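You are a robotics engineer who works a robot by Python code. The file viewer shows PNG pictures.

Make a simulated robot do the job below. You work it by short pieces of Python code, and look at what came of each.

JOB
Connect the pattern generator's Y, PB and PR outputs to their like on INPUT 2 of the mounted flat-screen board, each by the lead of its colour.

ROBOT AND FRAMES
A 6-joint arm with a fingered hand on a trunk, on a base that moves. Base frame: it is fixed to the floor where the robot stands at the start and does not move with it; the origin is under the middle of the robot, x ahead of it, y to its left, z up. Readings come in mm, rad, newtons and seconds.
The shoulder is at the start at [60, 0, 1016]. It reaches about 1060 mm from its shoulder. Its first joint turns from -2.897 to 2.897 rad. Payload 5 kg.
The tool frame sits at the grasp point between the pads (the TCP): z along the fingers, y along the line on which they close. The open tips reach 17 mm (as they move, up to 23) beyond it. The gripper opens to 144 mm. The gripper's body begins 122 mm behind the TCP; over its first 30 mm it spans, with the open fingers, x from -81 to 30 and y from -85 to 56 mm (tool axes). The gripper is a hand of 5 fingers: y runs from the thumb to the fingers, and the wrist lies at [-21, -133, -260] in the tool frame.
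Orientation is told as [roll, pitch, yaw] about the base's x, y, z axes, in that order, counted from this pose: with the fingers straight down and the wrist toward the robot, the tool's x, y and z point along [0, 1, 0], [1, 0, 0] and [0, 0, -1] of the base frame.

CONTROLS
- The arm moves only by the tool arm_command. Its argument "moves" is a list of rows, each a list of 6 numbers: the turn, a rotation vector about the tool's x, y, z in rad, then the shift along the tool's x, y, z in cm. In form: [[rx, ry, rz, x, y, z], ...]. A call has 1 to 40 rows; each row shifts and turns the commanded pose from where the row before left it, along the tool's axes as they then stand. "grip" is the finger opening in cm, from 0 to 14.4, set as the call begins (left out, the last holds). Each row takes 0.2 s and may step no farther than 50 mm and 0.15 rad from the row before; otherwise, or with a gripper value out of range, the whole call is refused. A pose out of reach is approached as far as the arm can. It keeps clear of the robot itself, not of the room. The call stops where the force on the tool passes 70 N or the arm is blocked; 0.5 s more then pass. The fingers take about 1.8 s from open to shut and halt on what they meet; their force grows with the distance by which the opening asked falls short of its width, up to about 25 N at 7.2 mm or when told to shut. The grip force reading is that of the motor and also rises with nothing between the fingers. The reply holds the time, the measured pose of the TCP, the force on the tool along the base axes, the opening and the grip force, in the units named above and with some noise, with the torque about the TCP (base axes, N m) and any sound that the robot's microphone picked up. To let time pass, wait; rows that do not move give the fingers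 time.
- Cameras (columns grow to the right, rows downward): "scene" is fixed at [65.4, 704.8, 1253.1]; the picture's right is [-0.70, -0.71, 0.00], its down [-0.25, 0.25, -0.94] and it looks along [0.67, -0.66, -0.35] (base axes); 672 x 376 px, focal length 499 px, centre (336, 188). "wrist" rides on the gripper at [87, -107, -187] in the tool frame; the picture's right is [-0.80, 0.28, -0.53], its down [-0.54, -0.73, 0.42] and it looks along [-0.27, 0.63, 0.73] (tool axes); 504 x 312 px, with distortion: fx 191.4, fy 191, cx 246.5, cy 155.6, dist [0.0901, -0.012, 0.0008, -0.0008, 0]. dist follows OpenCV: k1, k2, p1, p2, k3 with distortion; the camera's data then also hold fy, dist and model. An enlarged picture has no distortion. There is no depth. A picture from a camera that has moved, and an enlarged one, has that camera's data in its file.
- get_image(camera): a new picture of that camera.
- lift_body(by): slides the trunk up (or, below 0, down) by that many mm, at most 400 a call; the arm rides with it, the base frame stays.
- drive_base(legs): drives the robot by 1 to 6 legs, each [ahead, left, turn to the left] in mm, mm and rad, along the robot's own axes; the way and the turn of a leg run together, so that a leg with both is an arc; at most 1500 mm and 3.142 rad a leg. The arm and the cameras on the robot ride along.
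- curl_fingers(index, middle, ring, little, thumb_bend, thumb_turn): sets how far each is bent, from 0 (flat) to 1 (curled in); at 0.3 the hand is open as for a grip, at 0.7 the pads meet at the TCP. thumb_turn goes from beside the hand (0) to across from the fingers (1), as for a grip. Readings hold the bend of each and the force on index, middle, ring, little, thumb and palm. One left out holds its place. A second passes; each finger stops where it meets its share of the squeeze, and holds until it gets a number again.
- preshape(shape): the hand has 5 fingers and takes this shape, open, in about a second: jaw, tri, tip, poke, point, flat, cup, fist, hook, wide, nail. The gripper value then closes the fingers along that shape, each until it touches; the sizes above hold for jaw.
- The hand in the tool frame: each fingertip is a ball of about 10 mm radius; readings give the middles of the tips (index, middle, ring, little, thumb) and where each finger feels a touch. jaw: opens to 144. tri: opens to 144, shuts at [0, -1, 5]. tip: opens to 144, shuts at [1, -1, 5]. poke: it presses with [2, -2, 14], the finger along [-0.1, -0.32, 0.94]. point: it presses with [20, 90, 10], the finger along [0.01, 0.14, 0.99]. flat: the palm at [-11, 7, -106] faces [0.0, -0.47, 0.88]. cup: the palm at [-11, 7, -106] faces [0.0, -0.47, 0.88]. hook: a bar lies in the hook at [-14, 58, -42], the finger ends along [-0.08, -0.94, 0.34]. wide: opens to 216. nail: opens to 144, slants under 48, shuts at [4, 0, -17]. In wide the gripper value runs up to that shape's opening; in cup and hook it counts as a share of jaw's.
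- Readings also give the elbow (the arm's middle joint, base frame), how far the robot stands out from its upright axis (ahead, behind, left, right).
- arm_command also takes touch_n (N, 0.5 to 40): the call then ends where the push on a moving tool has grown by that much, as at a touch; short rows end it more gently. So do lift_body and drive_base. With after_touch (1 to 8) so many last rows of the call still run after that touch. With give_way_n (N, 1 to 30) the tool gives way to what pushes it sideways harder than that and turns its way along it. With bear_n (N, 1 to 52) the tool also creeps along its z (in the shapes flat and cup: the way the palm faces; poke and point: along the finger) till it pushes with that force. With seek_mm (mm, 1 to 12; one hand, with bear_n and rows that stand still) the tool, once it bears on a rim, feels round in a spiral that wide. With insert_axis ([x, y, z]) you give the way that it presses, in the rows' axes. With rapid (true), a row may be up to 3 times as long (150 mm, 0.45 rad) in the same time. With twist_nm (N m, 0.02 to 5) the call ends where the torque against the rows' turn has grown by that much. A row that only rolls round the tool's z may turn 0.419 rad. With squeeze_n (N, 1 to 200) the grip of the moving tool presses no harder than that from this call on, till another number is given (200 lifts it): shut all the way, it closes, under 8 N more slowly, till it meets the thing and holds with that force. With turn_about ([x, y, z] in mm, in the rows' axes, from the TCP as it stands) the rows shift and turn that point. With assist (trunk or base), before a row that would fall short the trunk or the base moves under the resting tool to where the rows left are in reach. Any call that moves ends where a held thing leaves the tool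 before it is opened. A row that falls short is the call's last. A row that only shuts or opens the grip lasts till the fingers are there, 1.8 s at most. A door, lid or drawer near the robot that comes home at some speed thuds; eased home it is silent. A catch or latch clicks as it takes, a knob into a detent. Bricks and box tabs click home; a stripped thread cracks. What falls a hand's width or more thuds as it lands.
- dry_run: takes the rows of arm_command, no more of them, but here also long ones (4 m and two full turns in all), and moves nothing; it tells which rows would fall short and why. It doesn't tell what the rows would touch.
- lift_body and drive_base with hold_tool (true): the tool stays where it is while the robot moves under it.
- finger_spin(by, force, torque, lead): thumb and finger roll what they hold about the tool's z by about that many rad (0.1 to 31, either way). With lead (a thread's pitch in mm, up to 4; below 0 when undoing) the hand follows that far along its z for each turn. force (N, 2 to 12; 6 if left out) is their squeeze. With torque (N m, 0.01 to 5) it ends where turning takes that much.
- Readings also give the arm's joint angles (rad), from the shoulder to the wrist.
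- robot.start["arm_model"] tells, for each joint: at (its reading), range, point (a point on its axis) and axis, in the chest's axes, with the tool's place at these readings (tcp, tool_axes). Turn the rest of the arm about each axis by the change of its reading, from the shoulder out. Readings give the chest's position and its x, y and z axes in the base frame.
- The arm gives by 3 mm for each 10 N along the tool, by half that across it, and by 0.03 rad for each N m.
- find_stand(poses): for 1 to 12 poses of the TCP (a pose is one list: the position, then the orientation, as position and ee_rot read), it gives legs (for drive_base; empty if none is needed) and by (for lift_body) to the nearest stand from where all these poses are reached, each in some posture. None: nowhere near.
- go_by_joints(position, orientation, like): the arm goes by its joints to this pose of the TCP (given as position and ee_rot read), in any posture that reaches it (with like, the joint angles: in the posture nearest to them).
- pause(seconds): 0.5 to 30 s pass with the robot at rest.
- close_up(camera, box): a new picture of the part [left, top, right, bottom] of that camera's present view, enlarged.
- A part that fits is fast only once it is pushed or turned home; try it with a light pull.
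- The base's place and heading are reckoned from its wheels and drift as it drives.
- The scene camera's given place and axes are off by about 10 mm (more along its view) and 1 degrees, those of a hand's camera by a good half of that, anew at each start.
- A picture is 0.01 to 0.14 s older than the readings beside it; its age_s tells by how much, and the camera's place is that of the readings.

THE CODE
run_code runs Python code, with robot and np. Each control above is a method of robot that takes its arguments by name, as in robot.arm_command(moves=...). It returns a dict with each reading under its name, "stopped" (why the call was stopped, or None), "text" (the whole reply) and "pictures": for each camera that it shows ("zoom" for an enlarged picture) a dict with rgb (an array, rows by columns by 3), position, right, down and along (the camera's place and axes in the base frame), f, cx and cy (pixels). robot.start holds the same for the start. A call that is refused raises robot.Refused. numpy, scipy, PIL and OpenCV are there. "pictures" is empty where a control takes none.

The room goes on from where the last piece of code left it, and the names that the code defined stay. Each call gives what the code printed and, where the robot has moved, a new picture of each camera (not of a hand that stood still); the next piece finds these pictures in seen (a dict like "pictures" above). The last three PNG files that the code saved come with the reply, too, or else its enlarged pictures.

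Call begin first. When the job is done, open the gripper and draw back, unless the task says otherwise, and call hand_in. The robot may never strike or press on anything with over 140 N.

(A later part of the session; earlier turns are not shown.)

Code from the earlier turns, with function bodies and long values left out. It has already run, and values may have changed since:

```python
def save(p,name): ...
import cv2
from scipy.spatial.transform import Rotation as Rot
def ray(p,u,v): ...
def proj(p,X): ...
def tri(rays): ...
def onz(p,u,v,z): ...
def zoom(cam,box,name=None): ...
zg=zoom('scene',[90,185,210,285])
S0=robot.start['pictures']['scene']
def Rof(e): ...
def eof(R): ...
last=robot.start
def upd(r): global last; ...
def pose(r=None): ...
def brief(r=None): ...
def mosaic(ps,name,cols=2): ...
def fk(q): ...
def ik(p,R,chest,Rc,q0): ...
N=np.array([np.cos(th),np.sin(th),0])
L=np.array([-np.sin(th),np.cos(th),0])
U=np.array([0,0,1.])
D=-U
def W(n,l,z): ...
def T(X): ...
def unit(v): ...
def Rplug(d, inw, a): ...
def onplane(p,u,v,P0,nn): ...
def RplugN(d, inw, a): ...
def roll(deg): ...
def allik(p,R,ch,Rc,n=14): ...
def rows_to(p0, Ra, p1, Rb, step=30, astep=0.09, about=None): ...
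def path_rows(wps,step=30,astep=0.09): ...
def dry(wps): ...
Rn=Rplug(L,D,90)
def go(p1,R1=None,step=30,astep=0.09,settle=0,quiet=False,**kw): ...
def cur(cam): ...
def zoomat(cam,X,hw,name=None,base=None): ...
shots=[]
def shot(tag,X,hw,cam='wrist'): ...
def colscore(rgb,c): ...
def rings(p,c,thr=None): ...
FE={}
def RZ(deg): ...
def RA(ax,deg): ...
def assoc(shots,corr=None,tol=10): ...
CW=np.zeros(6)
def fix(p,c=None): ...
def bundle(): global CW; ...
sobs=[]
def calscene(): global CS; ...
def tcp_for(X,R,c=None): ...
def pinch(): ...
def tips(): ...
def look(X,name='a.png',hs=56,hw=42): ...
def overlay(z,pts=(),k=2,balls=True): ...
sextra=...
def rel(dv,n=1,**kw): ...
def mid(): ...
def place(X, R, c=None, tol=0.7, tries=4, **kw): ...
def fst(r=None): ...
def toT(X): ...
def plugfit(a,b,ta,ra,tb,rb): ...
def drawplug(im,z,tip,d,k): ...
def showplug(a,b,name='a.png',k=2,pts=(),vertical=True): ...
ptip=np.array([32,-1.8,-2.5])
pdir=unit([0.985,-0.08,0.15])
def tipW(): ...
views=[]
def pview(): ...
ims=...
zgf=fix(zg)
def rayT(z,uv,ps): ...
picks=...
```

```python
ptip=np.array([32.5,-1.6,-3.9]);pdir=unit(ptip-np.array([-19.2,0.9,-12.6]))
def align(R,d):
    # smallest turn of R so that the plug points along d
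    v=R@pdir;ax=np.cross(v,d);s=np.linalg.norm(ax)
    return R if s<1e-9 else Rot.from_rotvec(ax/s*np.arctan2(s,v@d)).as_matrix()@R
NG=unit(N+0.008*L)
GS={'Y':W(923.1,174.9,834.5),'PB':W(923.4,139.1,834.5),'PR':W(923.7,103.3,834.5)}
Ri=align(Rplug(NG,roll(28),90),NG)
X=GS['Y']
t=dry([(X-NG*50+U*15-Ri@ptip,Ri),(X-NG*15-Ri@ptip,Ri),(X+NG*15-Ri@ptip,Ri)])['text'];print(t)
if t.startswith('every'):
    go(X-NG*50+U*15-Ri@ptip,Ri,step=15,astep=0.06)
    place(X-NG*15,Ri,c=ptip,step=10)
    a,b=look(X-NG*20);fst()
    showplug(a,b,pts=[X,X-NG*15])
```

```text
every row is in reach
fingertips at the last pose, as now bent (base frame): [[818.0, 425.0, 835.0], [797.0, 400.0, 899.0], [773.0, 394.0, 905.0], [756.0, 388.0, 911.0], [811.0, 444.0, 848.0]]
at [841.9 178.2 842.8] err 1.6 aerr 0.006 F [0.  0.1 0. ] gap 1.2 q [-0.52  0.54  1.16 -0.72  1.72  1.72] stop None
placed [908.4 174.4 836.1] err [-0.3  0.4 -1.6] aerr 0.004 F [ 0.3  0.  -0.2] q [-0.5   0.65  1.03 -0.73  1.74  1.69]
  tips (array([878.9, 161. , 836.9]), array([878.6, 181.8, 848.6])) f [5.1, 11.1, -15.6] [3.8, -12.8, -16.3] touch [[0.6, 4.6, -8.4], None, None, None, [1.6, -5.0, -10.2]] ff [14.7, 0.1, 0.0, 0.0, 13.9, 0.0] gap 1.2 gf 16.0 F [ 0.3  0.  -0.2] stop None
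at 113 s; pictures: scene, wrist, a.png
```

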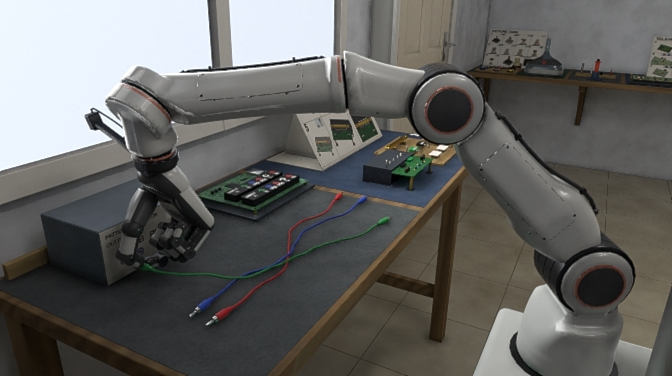

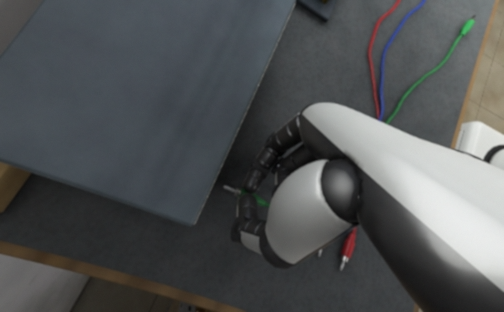

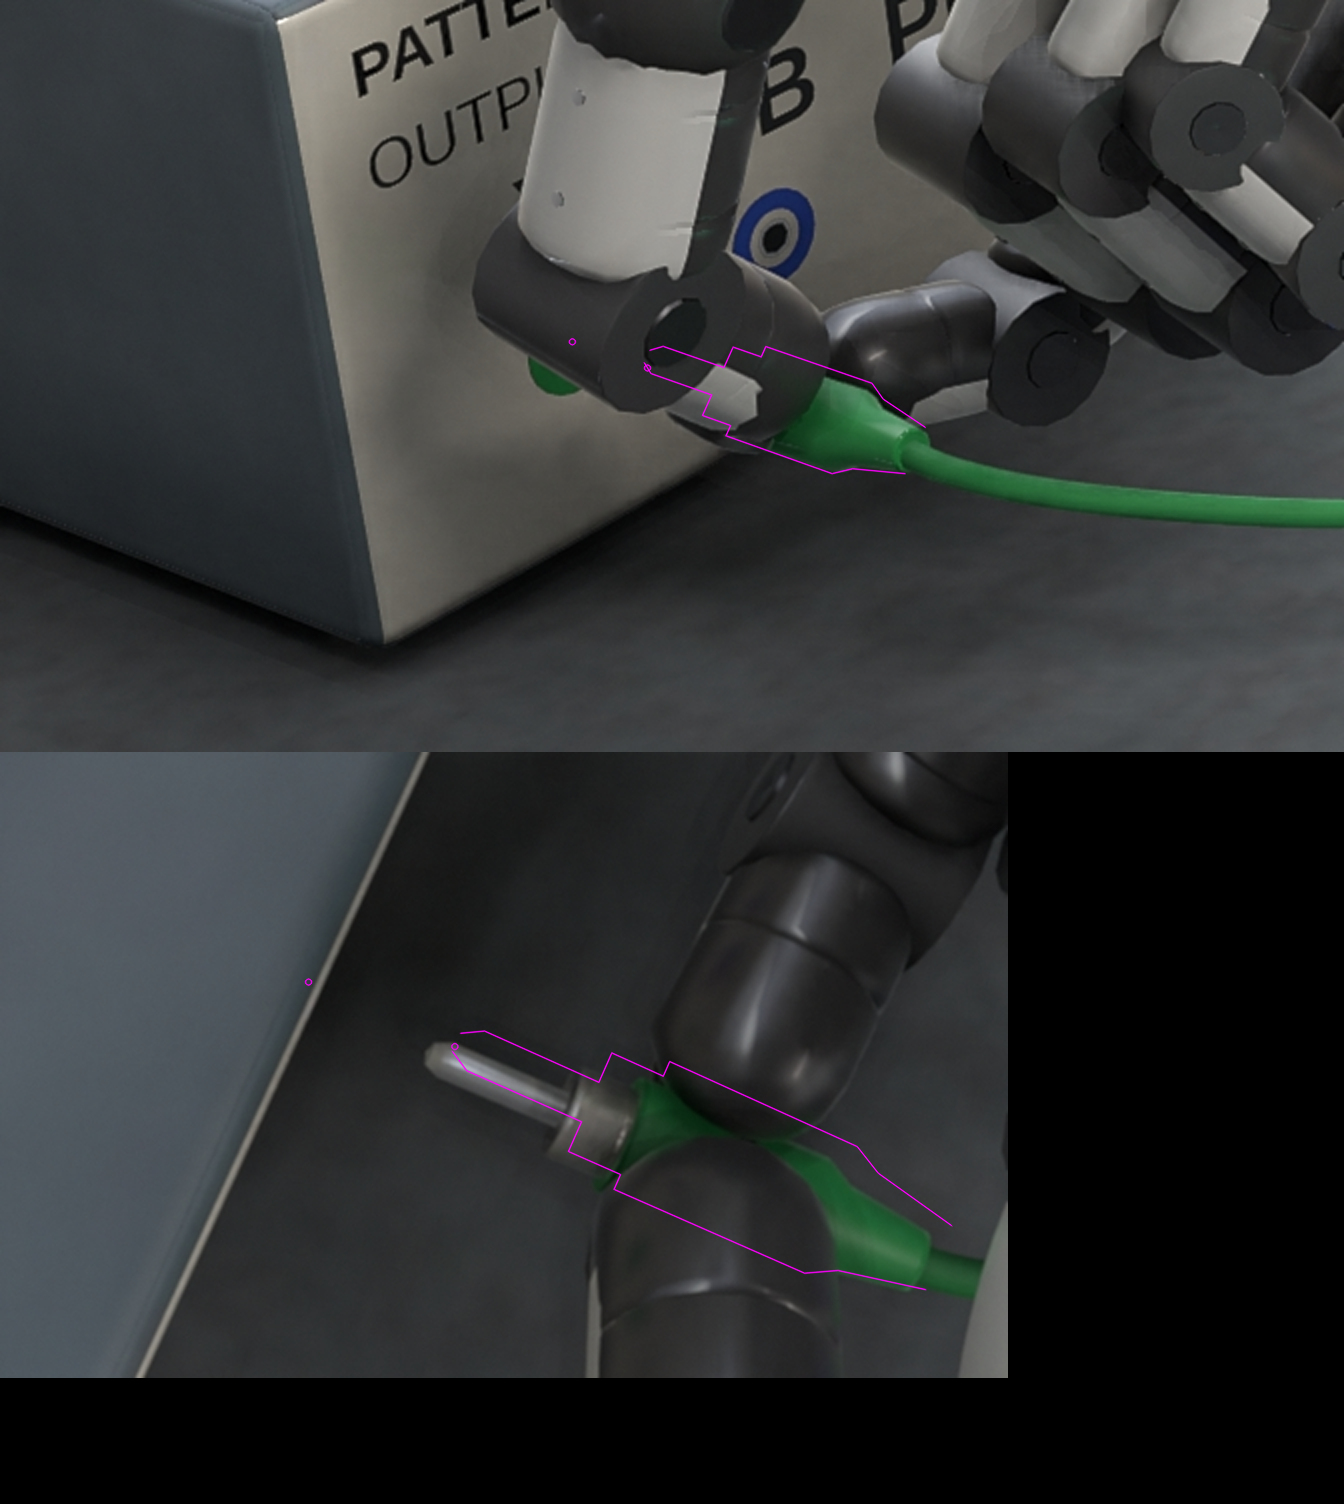

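```python
p,R=pose()
print(R.T@(b['position']-p),R.T@b['along'],R.T@b['right'])
r=robot.get_image(camera='wrist');print({k:v for k,v in r.items() if k!='pictures'})
for i in range(4):
    r=upd(robot.pause(seconds=0.5));w=cur('wrist');p,R=pose()
    print(r['position'],r['ee_rot'],w['position'],R.T@(w['position']-p),R.T@w['along'])
# plug tip in the camera's own frame
def camxy(z,u,v): return np.array([(u-z['cx'])/z['f'],(v-z['cy'])/z['f']])
print([camxy(views[i][1],*picks[i][2])*200 for i in range(3)],camxy(b,426/2,(1055-752)/2)*200)
```

```text
[  91.317 -106.399 -187.573] [-0.273  0.628  0.729] [-0.794  0.281 -0.539]
{'stopped': None, 'text': 'taken', 'taken': ''}
[783.2, 432.9, 827.5] [0.141, 0.493, -1.319] [ 841.8  449.9 1050.1] [  87.816 -106.992 -184.702] [-0.267  0.628  0.731]
[783.2, 432.9, 827.6] [0.141, 0.494, -1.318] [ 841.9  449.9 1050.2] [  87.904 -107.112 -184.622] [-0.267  0.629  0.73 ]
[783.2, 432.9, 827.6] [0.141, 0.494, -1.318] [ 841.9  449.9 1050.2] [  87.904 -107.112 -184.622] [-0.267  0.629  0.73 ]
[783.2, 432.9, 827.6] [0.141, 0.494, -1.318] [ 841.9  449.9 1050.2] [  87.904 -107.112 -184.622] [-0.267  0.629  0.73 ]
[array([-22.43,  32.24]), array([-22.595,  32.141]), array([-22.457,  31.978])] [-23.805  32.271]
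at 115 s; pictures: scene, wrist
```

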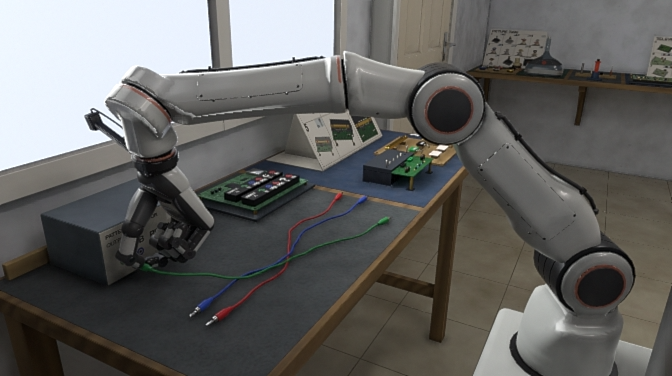

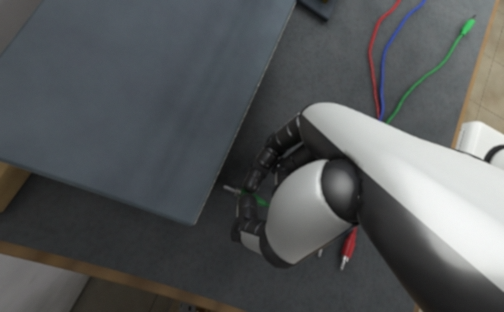

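```python
def Acam(z):
    A=np.c_[z['right'],z['down'],z['along']];u,s,vt=np.linalg.svd(A);return u@vt
cs=np.array([z['pose'][1].T@(z['position']-z['pose'][0]) for z in shots]);print(cs.round(1)[::2])
rs=Rot.from_matrix([z['pose'][1].T@Acam(z) for z in shots]);Act=rs.mean().as_matrix();cct=cs.mean(0)
print((rs*rs.mean().inv()).as_rotvec()[::2].round(4))
import copy
keep=(shots,copy.deepcopy(FE),CW.copy())
alt=[]
for z in shots:
    q=dict(z);p,R=z['pose'];q['position']=p+R@cct;q['right'],q['down'],q['along']=(R@Act).T;alt.append(q)
shots=alt;bundle()
shots,FE,CW=keep
```

```text
[[  87.3 -106.7 -188.3]
 [  86.9 -108.6 -188.5]
 [  86.8 -105.8 -186.9]
 [  86.4 -106.3 -187.2]
 [  88.3 -105.7 -185.9]
 [  86.8 -107.7 -185.9]
 [  88.6 -109.  -186.9]
 [  89.2 -107.6 -184.9]]
[[ 0.001  0.    -0.   ]
 [ 0.003 -0.    -0.   ]
 [-0.001  0.002  0.001]
 [ 0.001  0.001 -0.001]
 [-0.    -0.001 -0.001]
 [ 0.001 -0.002 -0.   ]
 [-0.001  0.001 -0.   ]
 [-0.001 -0.001  0.001]]
1PB [ 906.5 -221.5  841.4]
1PR [ 906.4 -249.7  841.1]
1R [ 906.1 -304.7  841.8]
1Y [ 906.5 -193.3  841.7]
2PB [ 956.5 -221.8  841.4]
2PR [ 956.5 -249.9  841.1]
2R [ 956.5 -306.5  840.2]
2Y [ 956.5 -193.7  841.6]
GPB [928.5 137.9 832.6]
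GPR [925.2 102.2 836.7]
GR [926.1  30.3 835.9]
GY [928.4 174.6 832.2]
CW [ 3.517 -7.203 -3.947 -0.01  -0.003  0.002] rms 0.6403771164673994 sd [0.746 0.764 0.501 0.002 0.002 0.001 0.293 0.316 0.61 ]
0 7 [-0.32 -0.18] [0.18 0.1 ]
1 1 [-1.14 -0.05] [0. 0.]
2 7 [0.07 0.89] [0.1  0.28]
3 2 [0.21 0.49] [0.19 0.3 ]
4 7 [ 0.04 -0.94] [0.05 0.24]
6 8 [0.1  0.03] [0.3  0.21]
7 2 [-0.2  -0.99] [0.02 0.03]
8 2 [ 1.82 -0.49] [0.57 0.15]
9 8 [0.07 0.39] [0.12 0.19]
10 3 [0.22 0.26] [0.44 0.66]
12 3 [-0.31  0.3 ] [0.34 0.21]
13 3 [-0.15  0.54] [0.33 0.35]
14 3 [-1.4  -1.14] [0.2  0.32]
15 3 [ 0.67 -0.65] [0.18 0.78]
at 115 s; pictures: none, as the robot has not moved
```

```python
cct=np.array([87.3,-107.0,-186.9])
def cpose(z):
    R=Acam(z)@Act.T;return z['position']-R@cct,R
lastw=None
def upd(r):
    global last,lastw
    last=r;lastw=cur('wrist');return r
def pose(r=None): return cpose(lastw)
upd(robot.pause(seconds=0.5))
for i,(ta,ra,tb,rb) in enumerate(picks):
    a,b,_=views[i];ps=cpose(b);views[i]=(a,b,ps)
    if ta: print(i,'tip',*tri([rayT(a,ta,ps),rayT(b,tb,ps)]))
    if ra: print(i,'rear',*tri([rayT(a,ra,ps),rayT(b,rb,ps)]))
print('scene only tip',*tri([rayT(views[0][0],(261,227),views[0][2]),rayT(views[1][0],(250,203),views[1][2])]))
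print('scene only rear',*tri([rayT(views[2][0],(448,190),views[2][2]),rayT(views[1][0],(469,145),views[1][2])]))
a,b=pview()
mosaic([overlay(a,k=2,balls=False),overlay(b,k=2,balls=False)],'a.png',1)
```

```text
0 tip [32.242 -3.558 -5.286] [0.05, 0.05]
1 tip [30.972 -1.73  -2.774] [0.74, 0.74]
1 rear [-20.267   0.129 -12.666] [0.11, 0.11]
2 rear [-20.234   0.57  -12.536] [0.01, 0.01]
scene only tip [30.377 -0.289 -2.767] [0.27, 0.27]
scene only rear [-20.338   0.431 -12.611] [0.01, 0.01]
at 115 s; pictures: scene, wrist, a.png
```

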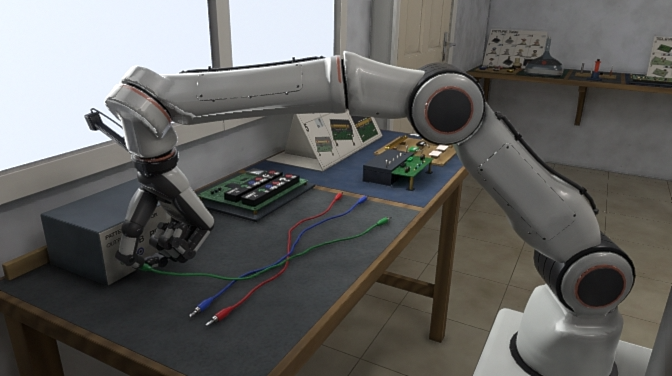

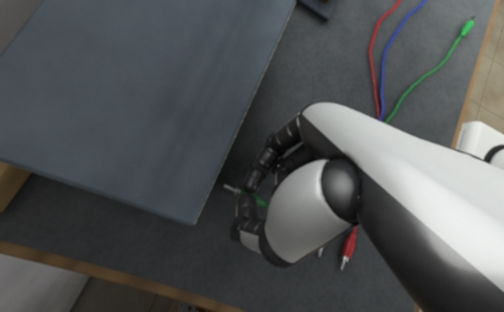

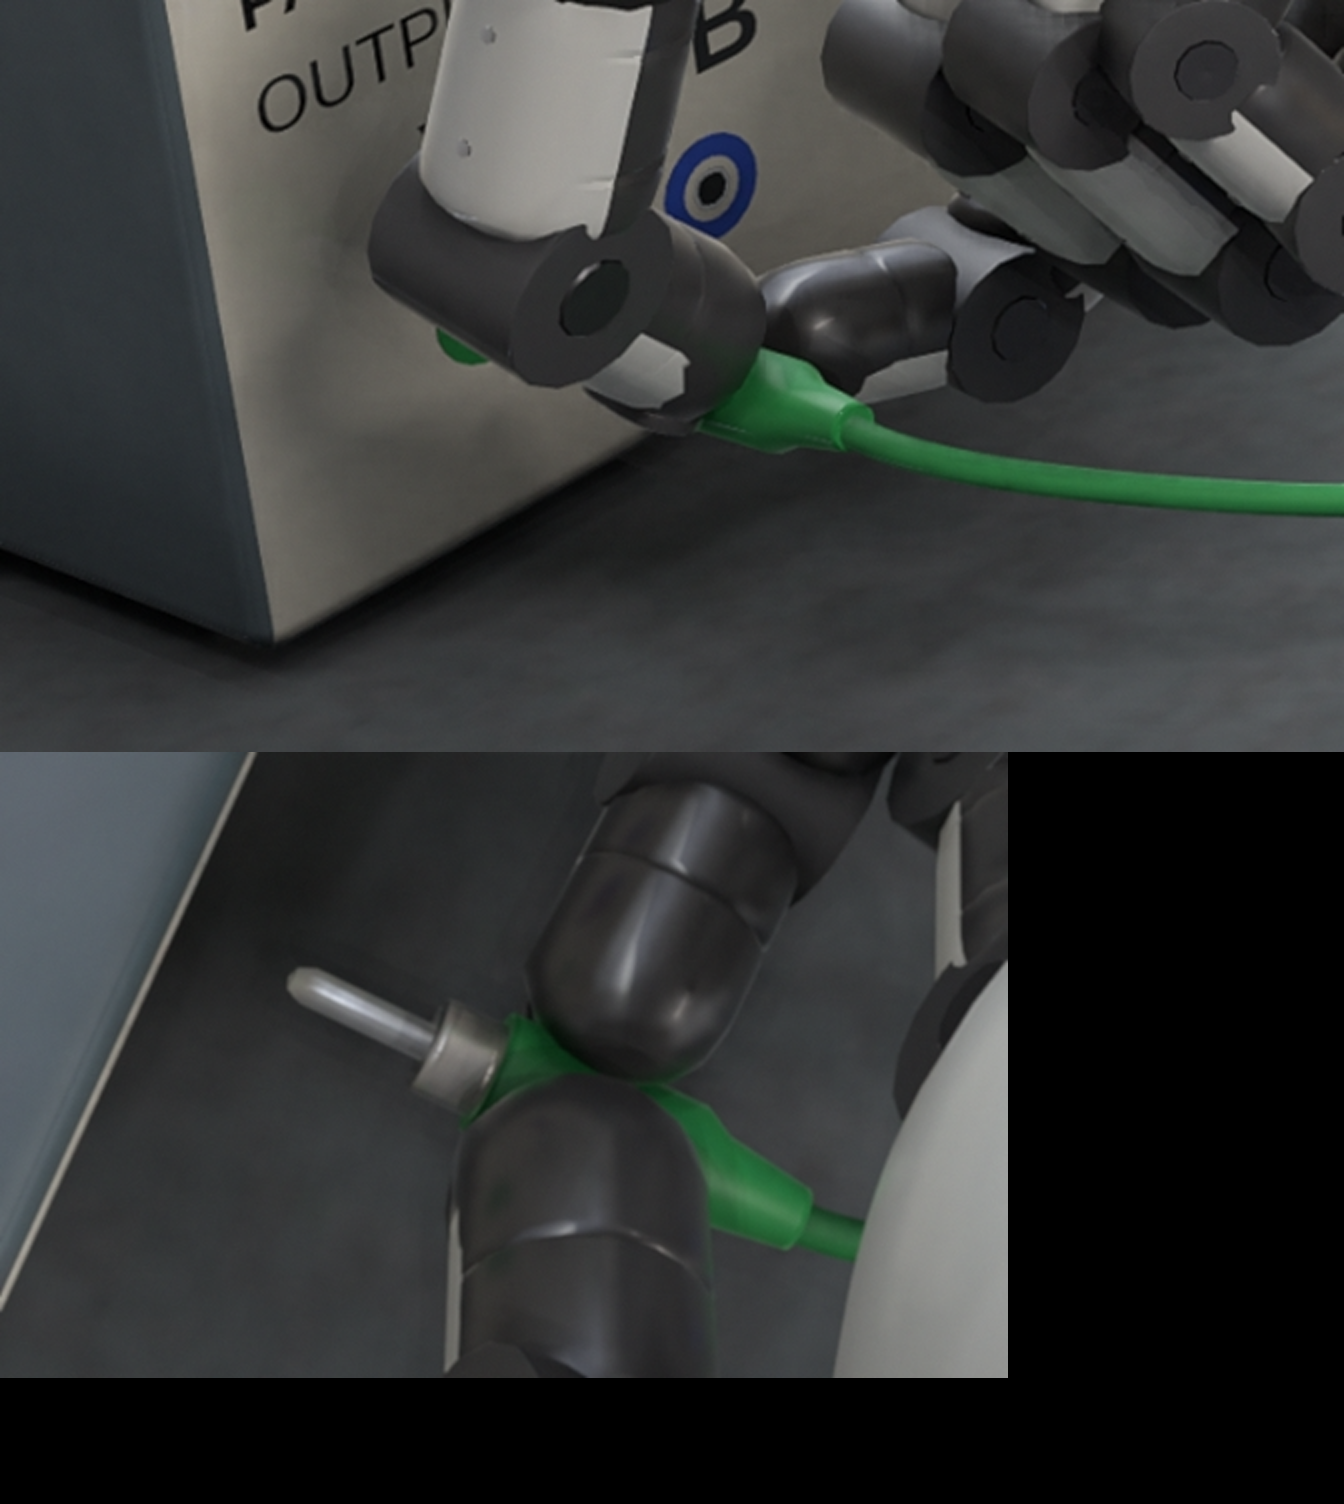

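```python
ps=cpose(b)
rear,e=tri([rayT(a,(428,213),ps),rayT(b,(401,233),ps)]);print(rear,e)
dold=unit(np.array([31,-1.5,-3.0])-np.array([-20.3,0.4,-12.6]))
o,d=rayT(b,(144.3,114.3),ps);ptip=o+d*((rear+52.2*dold-o)@d);pdir=unit(ptip-rear);print(ptip,pdir,np.linalg.norm(ptip-rear),T(tipW()),T(ps[1]@pdir))
Ri=align(pose()[1],NG)
place(X-NG*5,Ri,c=ptip,step=5,tol=0.5,tries=6)
def push(dist,d,touch,stepmm=1.0,**kw):
    n=int(np.ceil(dist/stepmm));r=rel(unit(d)*dist,n=n,touch_n=touch,**kw)
    print('   tip',T(tipW()).round(1));return r
push(10,NG,3)
r=upd(robot.pause(seconds=0.6));fst();print(T(tipW()))
a,b=pview();mosaic([a,b],'a.png')
```

```text
[-18.216  -0.895 -14.062] [0.75, 0.75]
[33.846 -2.76  -4.243] [ 0.982 -0.035  0.185] 53.013078433559684 [910.704 175.921 834.924] [ 1.     0.002 -0.023]
placed [917.8 174.2 834.7] err [ 0.3  0.7 -0.2] aerr 0.003 F [ 0.   0.2 -0.8] q [-0.5   0.65  1.03 -0.72  1.7   1.7 ]
at [894.  178.1 825.2] F [ 0.4  0.5 -1.1] gap 0.8 ff [14.7, 0.0, 0.1, 0.0, 14.4, 0.0] stop None {}
   tip [926.6 174.9 835.1]
  tips (array([897. , 161.8, 835.2]), array([896.9, 181. , 846.7])) f [6.3, 9.5, -15.7] [5.7, -12.9, -16.8] touch [[2.6, 2.7, -9.3], None, None, None, [3.0, -4.8, -10.8]] ff [14.7, 0.0, 0.0, 0.1, 14.4, 0.0] gap 0.8 gf 16.3 F [ 0.4 -0.3 -0.1] stop None
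[926.534 174.8   835.134]
at 123 s; pictures: scene, wrist, a.png
```

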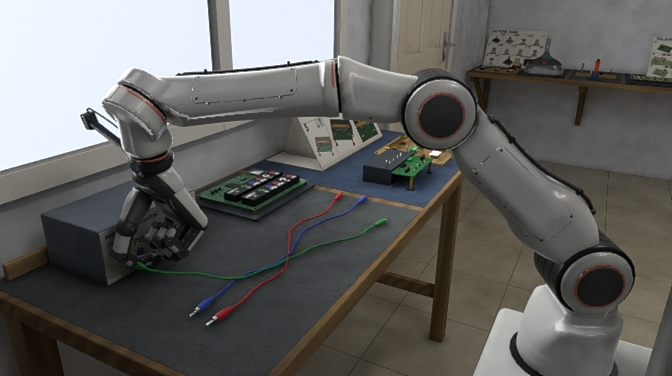

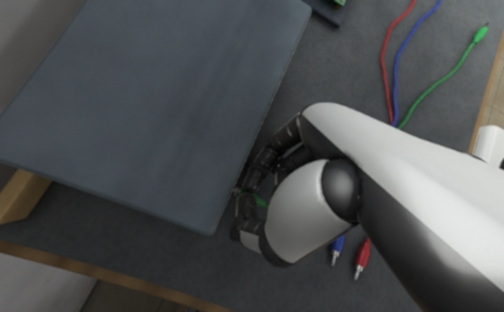

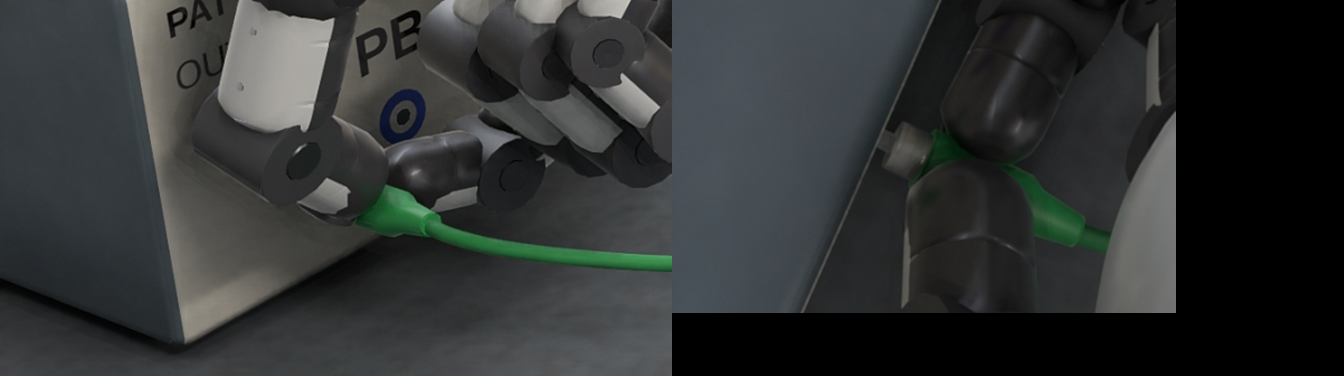

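```python
push(8,NG,5)
r=upd(robot.pause(seconds=0.6));fst();print(T(tipW()))
a,b=pview();mosaic([a,b],'a.png')
```

```text
at [900.2 177.7 824.1] F [ 2.5 -0.8  1.2] gap 1.2 ff [14.6, 0.0, 0.1, 0.0, 14.4, 0.1] stop stopped in row 8: the force on the tool changed by as much as was asked; the commanded pose now lies on the row's line, as far along as the tool got {}
   tip [932.8 174.4 834.2]
  tips (array([903.3, 161.6, 834.2]), array([903.2, 180.9, 845.6])) f [6.3, 9.5, -15.7] [5.7, -12.9, -16.8] touch [[3.3, 3.0, -10.1], None, None, None, [4.4, -5.2, -12.0]] ff [15.0, 0.1, 0.0, 0.0, 14.3, 0.1] gap 1.2 gf 16.0 F [ 0.7 -0.7  0.9] stop None
[932.829 174.618 834.116]
at 126 s; pictures: scene, wrist, a.png
```

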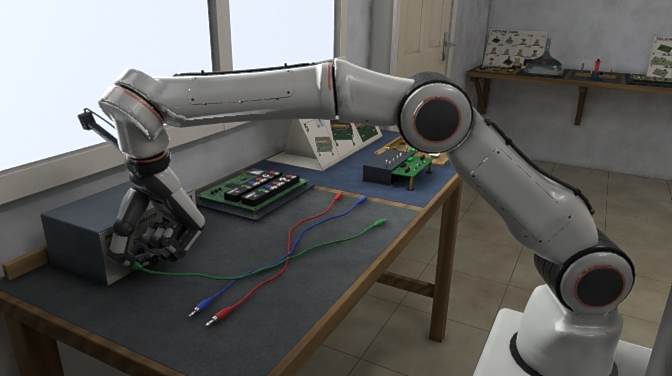

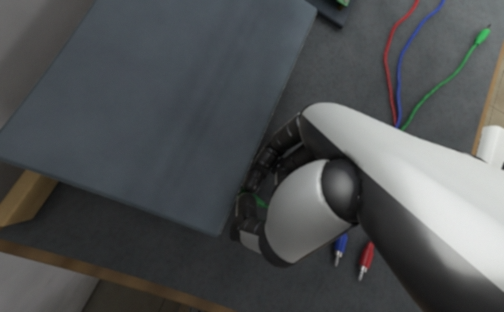

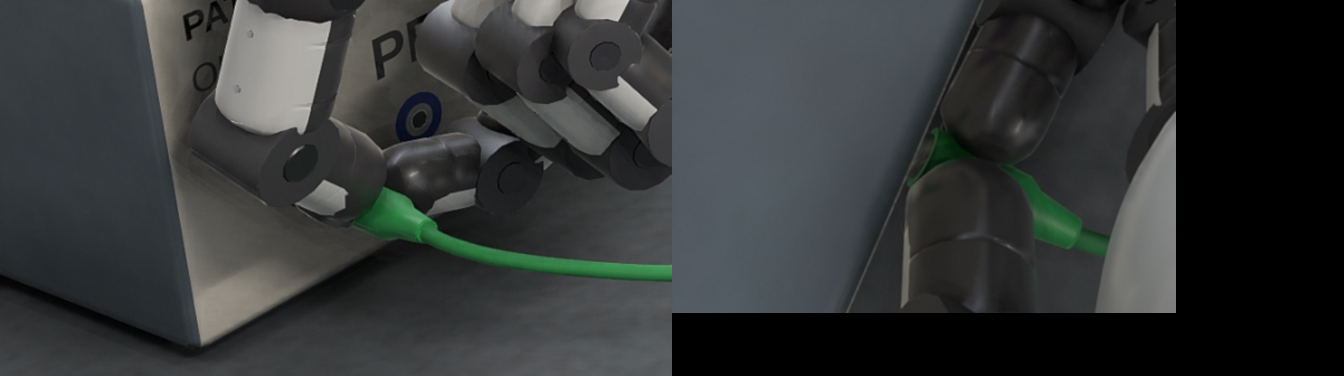

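```python
def Fm(): return T(np.array(last.get('mean force',last['wrist_force'])))
def creep(d,n,fmax,st=1.0):
    for i in range(n):
        p,R=pose();v=R.T@unit(d)*st/10
        r=upd(robot.arm_command(moves=[[0,0,0,*map(float,v)]]+[[0]*6]*3))
        F=np.array(r['mean force'])
        print('tip',T(tipW()).round(1),'F',Fm().round(1),'f',r['fingertips'][0],r['fingertips'][4],'ff',r['finger forces'][0],r['finger forces'][4],r['stopped'] or '',[l for l in r['text'].split('\n') if 'sound' in l or 'click' in l or 'hear' in l])
        if -F@unit(d)>fmax or r['stopped']: break
creep(NG,10,11)
a,b=pview();mosaic([a,b],'a.png')
```

```text
tip [932.2 176.2 834.1] F [-2.8 -1.4  0.9] f [6.3, 9.5, -15.7] [5.7, -12.9, -16.8] ff 15.2 14.3  []
tip [932.2 176.1 834.1] F [-3.2 -0.9  0.7] f [6.3, 9.5, -15.7] [5.7, -12.9, -16.8] ff 15.3 14.4  []
tip [933.  175.5 834. ] F [-4.5 -1.5  1.2] f [6.3, 9.5, -15.7] [4.4, -12.9, -17.3] ff 15.4 14.0  []
tip [934.7 175.5 833.7] F [-6.5 -1.7  1.6] f [6.3, 9.5, -15.7] [4.4, -12.9, -17.3] ff 15.4 14.6  []
tip [934.7 175.7 834.2] F [-8.6 -3.7  0.9] f [6.3, 9.5, -15.7] [4.4, -12.9, -17.3] ff 16.9 14.0  []
tip [936.9 177.2 833.9] F [-9.9 -3.7  1.8] f [6.3, 9.5, -15.7] [2.6, -13.0, -16.8] ff 17.3 14.4  []
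tip [936.9 177.2 834. ] F [-10.1  -3.6   1.9] f [6.3, 9.5, -15.7] [2.6, -13.0, -16.8] ff 17.3 14.5  []
tip [938.4 175.1 835. ] F [-9.1 -3.   1.9] f [5.5, 11.5, -15.7] [2.5, -11.4, -17.5] ff 16.5 14.8  []
tip [938.6 175.1 834.8] F [-9.3 -2.1  2.5] f [5.5, 11.5, -15.7] [2.5, -11.4, -17.5] ff 16.5 15.4  []
tip [940.2 176.6 833.8] F [-12.3  -2.6   2.6] f [5.5, 11.5, -15.7] [2.9, -12.0, -18.6] ff 16.4 15.6  []
at 135 s; pictures: scene, wrist, a.png
```

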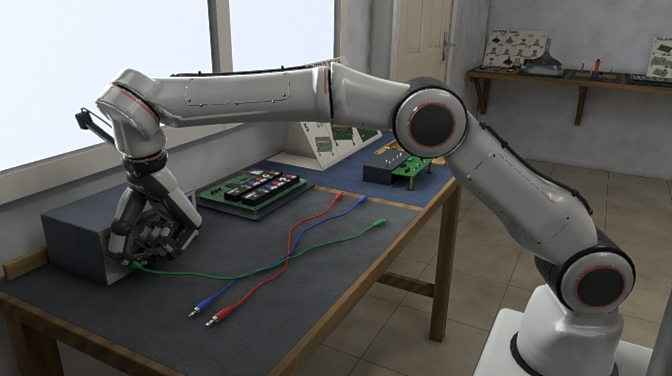

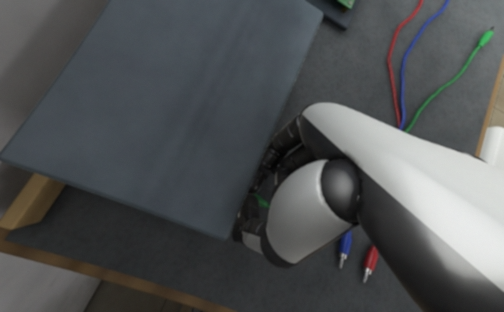

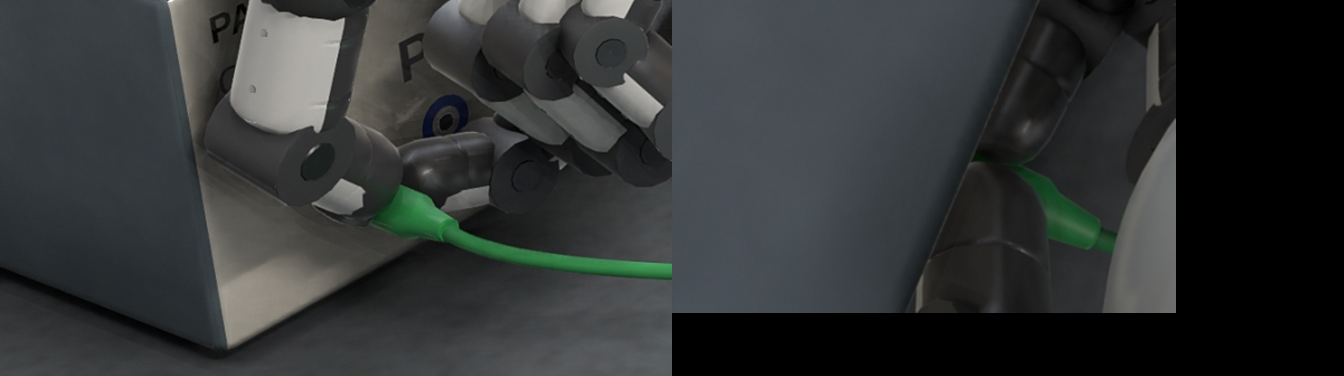

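```python
def boxat(X,hw=28):
    u,v=proj(fix(S0),X);return [u-hw,v-hw*376/672,u+hw,v+hw*376/672]
def rearpos(z,c,X,d):
    # outline of the coloured rear part, to compare between pictures
    m=colscore(z['rgb'],c)>0.25
    return m
bx=boxat(X-NG*28,28)
z0=zoom('scene',bx)
creep(NG,3,16)
z1=zoom('scene',bx)
zz=fix(z1)
im=drawplug(overlay(zz,[],1,False),zz,X+NG*14,NG,1)
mosaic([z0,z1,np.abs(z0['rgb'].astype(int)-z1['rgb'].astype(int)).clip(0,85)*3,im],'a.png')
```

```text
tip [940.6 176.8 834.1] F [-11.3  -2.5   2. ] f [5.5, 11.5, -15.7] [2.9, -12.0, -18.6] ff 16.3 14.8  []
tip [941.1 175.9 832.5] F [-12.5  -4.    1.7] f [5.5, 11.5, -15.7] [2.9, -12.0, -18.6] ff 17.1 14.3  []
tip [941.2 176.5 834.6] F [-12.   -3.    2.9] f [5.5, 11.5, -15.7] [2.9, -12.0, -18.6] ff 16.7 15.3  []
at 137 s; pictures: scene, wrist, a.png
```

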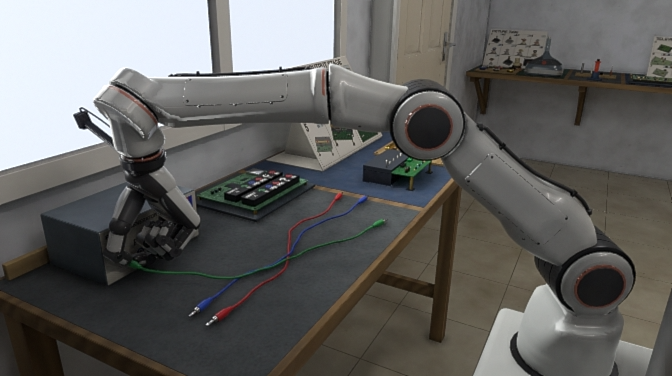

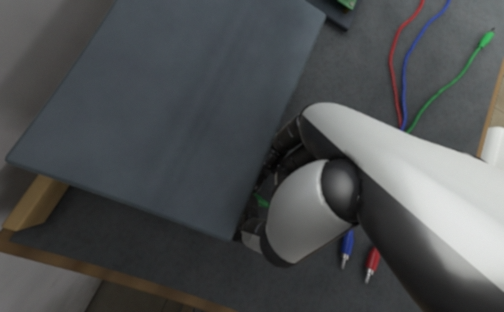

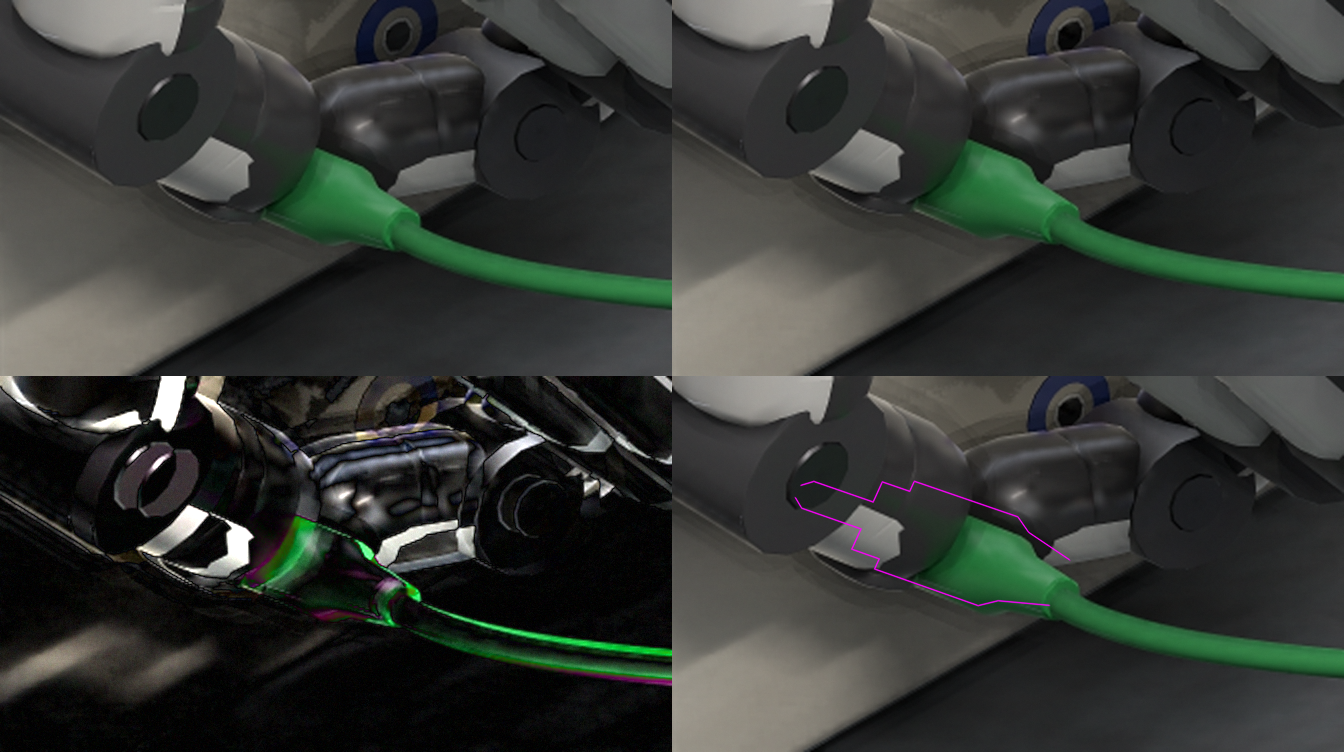

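```python
def gray(z): return cv2.GaussianBlur(np.asarray(z['rgb']).astype('float32'),(0,0),1.0)
def track(za_,zb_,uv,h=24,s=60):
    A=gray(za_);B=gray(zb_);u,v=map(int,uv)
    t=A[v-h:v+h,u-h:u+h];x0=max(u-h-s,0);y0=max(v-h-s,0)
    m=cv2.matchTemplate(B[y0:v+h+s,x0:u+h+s],t,cv2.TM_CCOEFF_NORMED);j,i=np.unravel_index(m.argmax(),m.shape)
    return np.array([i+x0-(u-h),j+y0-(v-h)]),round(float(m.max()),2)
print('px per mm along',proj(zz,X-NG*37)-proj(zz,X-NG*38))
for i in range(4):
    creep(NG,1,16)
    z2=zoom('scene',bx);print('   plug',track(z1,z2,(385,218)),'thumb',track(z1,z2,(148,100)),'ring',track(z1,z2,(396,26),h=20),last.get('touch'))
    if Fm()[0]<-16: break
mosaic([z1,z2],'a.png')
```

```text
px per mm along [-5.166 -1.801]
tip [941.4 176.5 834.5] F [-12.2  -3.4   3.3] f [5.5, 11.5, -15.7] [2.9, -12.0, -18.6] ff 16.8 15.4  []
   plug (array([-1,  0]), 1.0) thumb (array([-2,  0]), 1.0) ring (array([0, 0]), 0.99) [[1.8, 4.8, -11.0], None, None, None, [2.1, -3.8, -11.8]]
tip [944.2 176.3 834.5] F [-11.7  -2.3   2.3] f [5.5, 11.5, -15.7] [2.9, -12.0, -18.6] ff 16.5 15.2  ['heard: snap']
   plug (array([-9, -6]), 1.0) thumb (array([-10,  -5]), 0.99) ring (array([ 0, -1]), 0.88) [[2.5, 4.8, -11.7], None, None, None, [1.9, -4.0, -12.3]]
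tip [944.6 176.1 834.7] F [-13.2  -1.5   2.3] f [5.5, 11.5, -15.7] [2.9, -12.0, -18.6] ff 16.1 15.5  []
   plug (array([ -7, -10]), 0.99) thumb (array([-11,  -8]), 0.99) ring (array([ 1, -3]), 0.75) [[2.4, 3.7, -11.1], None, None, None, [2.0, -3.7, -11.9]]
tip [945.5 175.7 833.7] F [-14.   -2.4   2.5] f [5.5, 11.5, -15.7] [2.9, -12.0, -18.6] ff 17.0 16.7  []
   plug (array([-6, -9]), 0.99) thumb (array([-17,  -9]), 0.99) ring (array([ 3, -5]), 0.7) [[1.7, 4.0, -11.6], None, None, None, [2.3, -4.4, -11.2]]
at 141 s; pictures: scene, wrist, a.png
```

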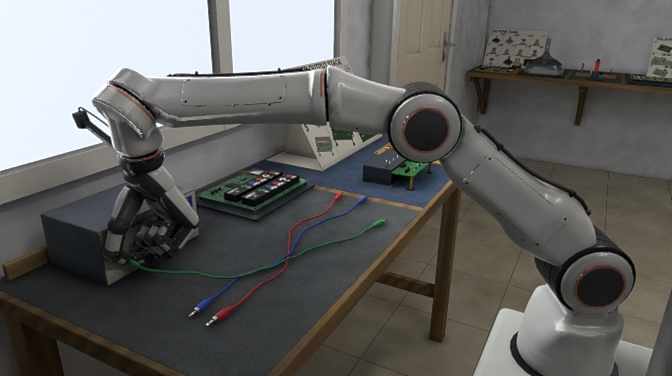

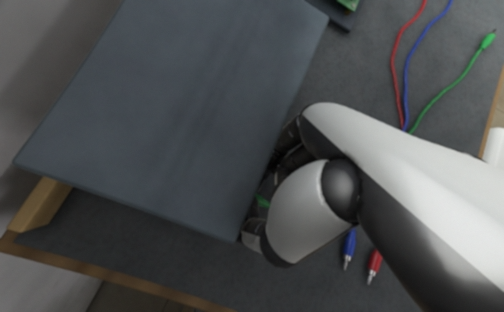

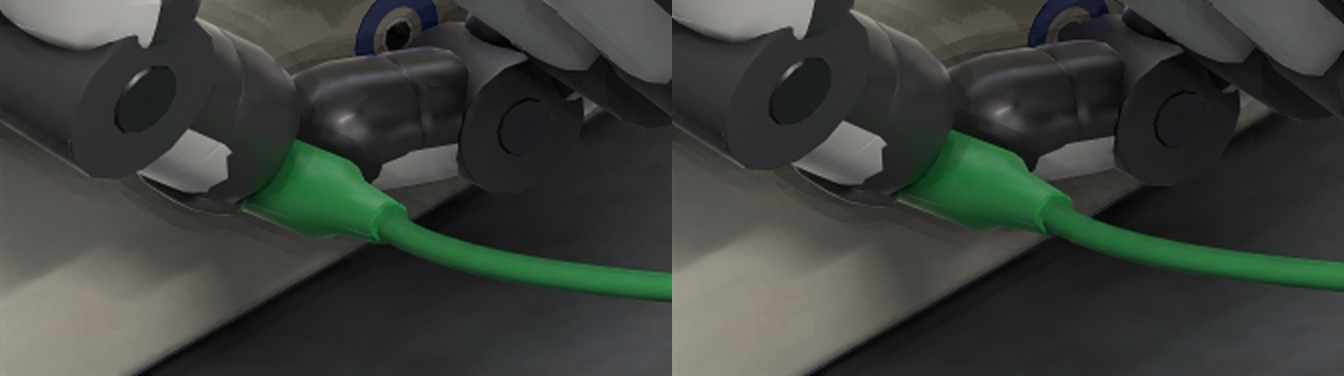

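```python
def unload(d,fmin=2.5,n=8):
    for i in range(n):
        if -np.array(last.get('mean force',last['wrist_force']))@unit(d)<fmin: break
        creep(-unit(d),1,99)
unload(NG)
r=upd(robot.arm_command(moves=[[0]*6]*6,grip=2.6));fst()
p,R=pose()
rel(-NG*6,n=2,touch_n=4)
rel(-NG*20-R[:,2]*30,n=6,touch_n=4)
rel(-NG*40+U*50,n=4)
z3=zoom('scene',bx);print(track(z2,z3,(380,208)))
a,b=look(X-NG*20,hs=40)
```

```text
tip [945.7 175.9 833.8] F [-13.5  -3.2   1.7] f [5.5, 11.5, -15.7] [2.9, -12.0, -18.6] ff 17.2 15.2  []
tip [945.5 175.8 833.8] F [-6.6 -2.   3.3] f [5.5, 11.5, -15.7] [4.2, -11.7, -17.6] ff 16.7 16.4  []
tip [945.4 175.7 833.9] F [-5.5 -1.7  2. ] f [5.5, 11.5, -15.7] [3.5, -12.5, -16.4] ff 16.6 16.1  []
tip [945.3 175.1 834.7] F [-2.9 -0.3  1.4] f [5.5, 11.5, -15.7] [4.6, -13.2, -17.2] ff 15.8 16.3  []
tip [945.2 175.2 834.6] F [-1.4 -0.6  3. ] f [5.5, 11.5, -15.7] [4.6, -13.2, -17.2] ff 16.2 16.5  []
  tips (array([913.4, 151.8, 827.1]), array([913. , 194.7, 851.3])) f [4.1, 23.8, -16.1] [2.5, -25.4, -17.3] touch None ff [0.0, 0.0, 0.0, 0.1, 0.1, 0.0] gap 26.6 gf 0.1 F [-0.4 -0.2  0.6] stop None
at [908.  178.7 823.6] F [ 0.6  0.6 -0.2] gap 26.6 ff [0.0, 0.0, 0.0, 0.0, 0.0, 0.0] stop None {}
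at [880.5 163.6 849.7] F [ 0.9  0.1 -0.9] gap 26.6 ff [0.1, 0.1, 0.1, 0.0, 0.0, 0.0] stop None {}
at [841.6 164.6 899.3] F [-0.1 -0.1  0.6] gap 26.6 ff [0.0, 0.1, 0.0, 0.0, 0.0, 0.0] stop None {}
(array([-20,  46]), 0.63)
at 152 s; pictures: scene, wrist, a.png
```

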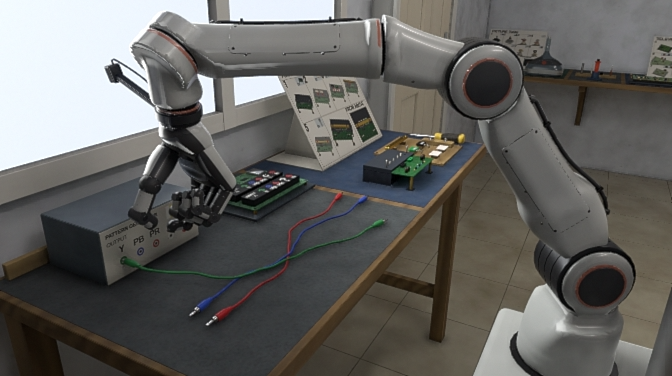

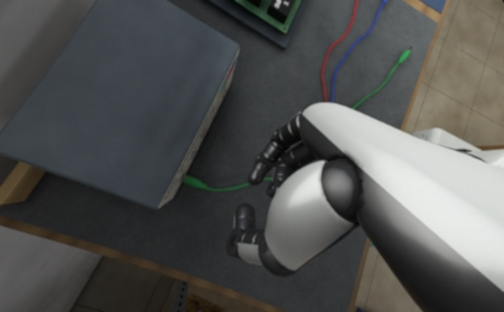

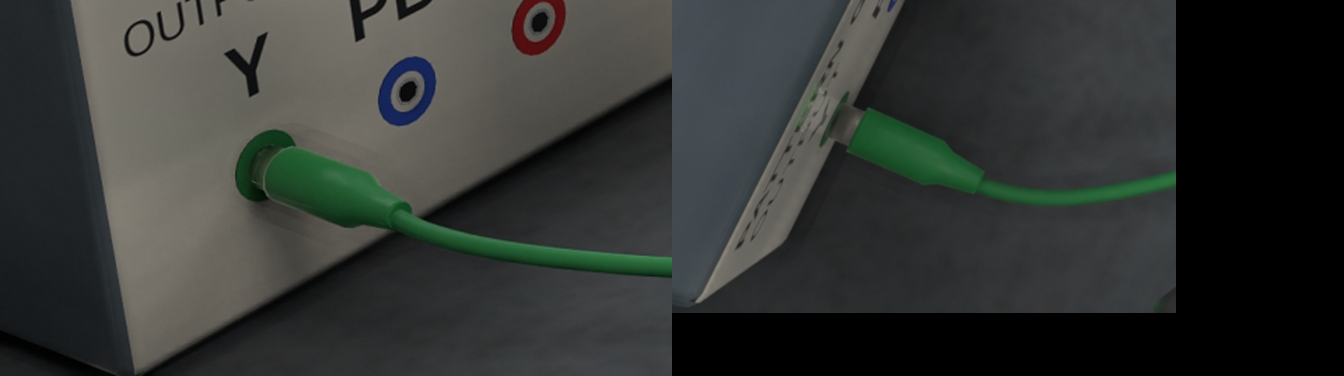

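```python
s=fix(cur('scene'))
Xg=onz(s,380,222,807);print(T(Xg))
wps=[(W(780,60,950),RZ(-45)@Rn),(W(720,-200,930),Rn),(W(690,-310,900),Rn)]
t=dry(wps)['text'];print(t)
if t.startswith('every'):
    for p,R in wps: go(p,R)
    upd(robot.pause(seconds=0.5))
    a,b=look(Xg,hs=40,hw=42)
    c=zoomat('wrist',W(740,-320,807),70);save(c,'b.png')
```

```text
[ 631.101 -239.498  807.   ]
every row is in reach
fingertips at the last pose, as now bent (base frame): [[773.0, -79.0, 917.0], [750.0, -105.0, 969.0], [753.0, -127.0, 979.0], [756.0, -144.0, 989.0], [727.0, -95.0, 918.0]]
at [780.2  58.3 951.7] err 2.4 aerr 0.007 F [ 0.7 -0.1 -0.5] gap 26.6 q [-0.56  0.17  1.49 -1.13  1.64  0.95] stop None
at [ 716.5 -200.2  932.2] err 4.2 aerr 0.004 F [-0.1  0.9 -0.8] gap 26.6 q [ 0.24 -0.27  2.   -0.05  0.93 -0.57] stop None
at [ 690.9 -308.1  898.3] err 2.7 aerr 0.004 F [ 0.2 -0.2 -0.8] gap 26.6 q [ 0.54 -0.22  2.03  0.19  0.94 -1.01] stop None
at 159 s; pictures: scene, wrist, a.png, b.png
```

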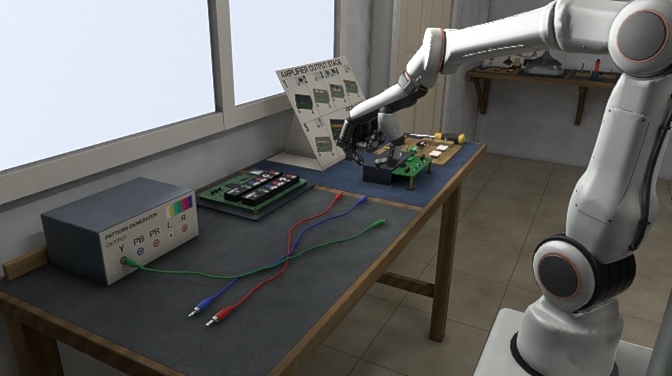

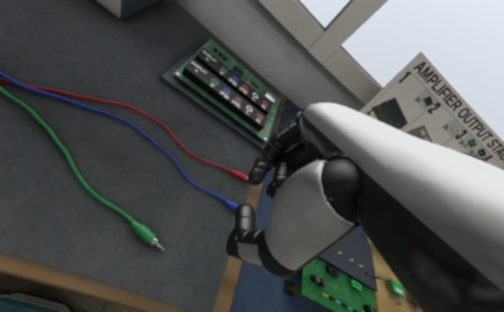

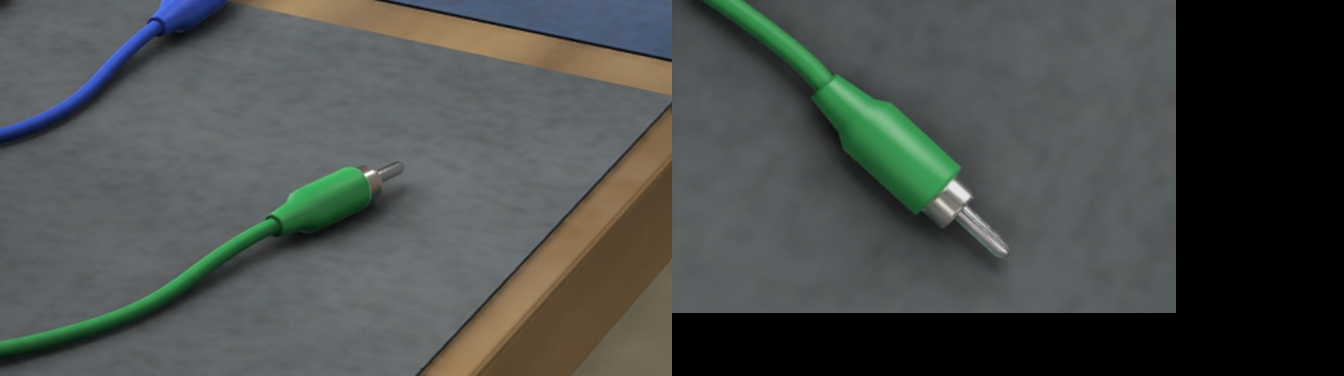

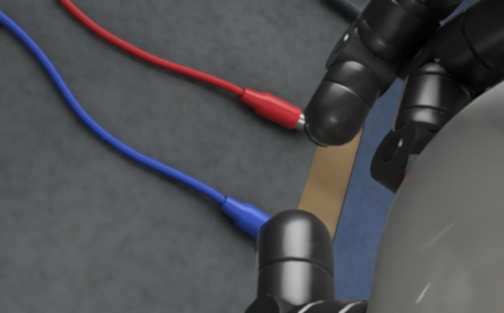

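```python
gtip=onz(b,333,255,807);gback=onz(b,153,86,807);print(T(gtip),T(gback),T(onz(a,403,166,807)),T(onz(a,274,226,807)),np.linalg.norm(gtip-gback))
print(*[(T(x).round(1),e) for x,e in (tri([ray(a,403,166),ray(b,333,255)]),tri([ray(a,274,226),ray(b,153,86)]))])
sextra+=[(a_raw,X_,np.array(uv,float)) for a_raw,X_,uv in []]
dG=unit(gtip-gback);GP=gtip-dG*31
r=upd(robot.preshape(shape='tip'));r=upd(robot.arm_command(moves=[[0]*6]*7,grip=2.4,squeeze_n=200));print(r['fingertips'])
for aa in (35,40):
    Rp=RplugN(dG,D,aa)
    print(aa,dry([(GP+U*60-Rp@mid(),Rp),(GP+U*2-Rp@mid(),Rp)])['text'])
```

```text
[ 621.372 -264.778  807.   ] [ 635.493 -216.057  807.   ] [ 621.496 -260.562  807.   ] [ 635.489 -211.019  807.   ] 50.72612844725195
(array([ 622.4, -264.9,  805. ]), [0.76, 0.76]) (array([ 636.7, -215.8,  804.5]), [0.79, 0.79])
[[1.6, 22.2, 6.9], [-12.9, -5.2, -67.6], [-35.4, -10.2, -78.7], [-52.0, -12.3, -87.4], [-0.1, -23.0, 4.1]]
35 every row is in reach
fingertips at the last pose, as now bent (base frame): [[697.0, -37.0, 809.0], [669.0, 15.0, 861.0], [664.0, 11.0, 887.0], [662.0, 9.0, 906.0], [652.0, -37.0, 811.0]]
40 every row is in reach
fingertips at the last pose, as now bent (base frame): [[697.0, -37.0, 809.0], [669.0, 10.0, 866.0], [664.0, 4.0, 891.0], [662.0, 0.0, 910.0], [652.0, -37.0, 811.0]]
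at 164 s; pictures: scene, wrist
```

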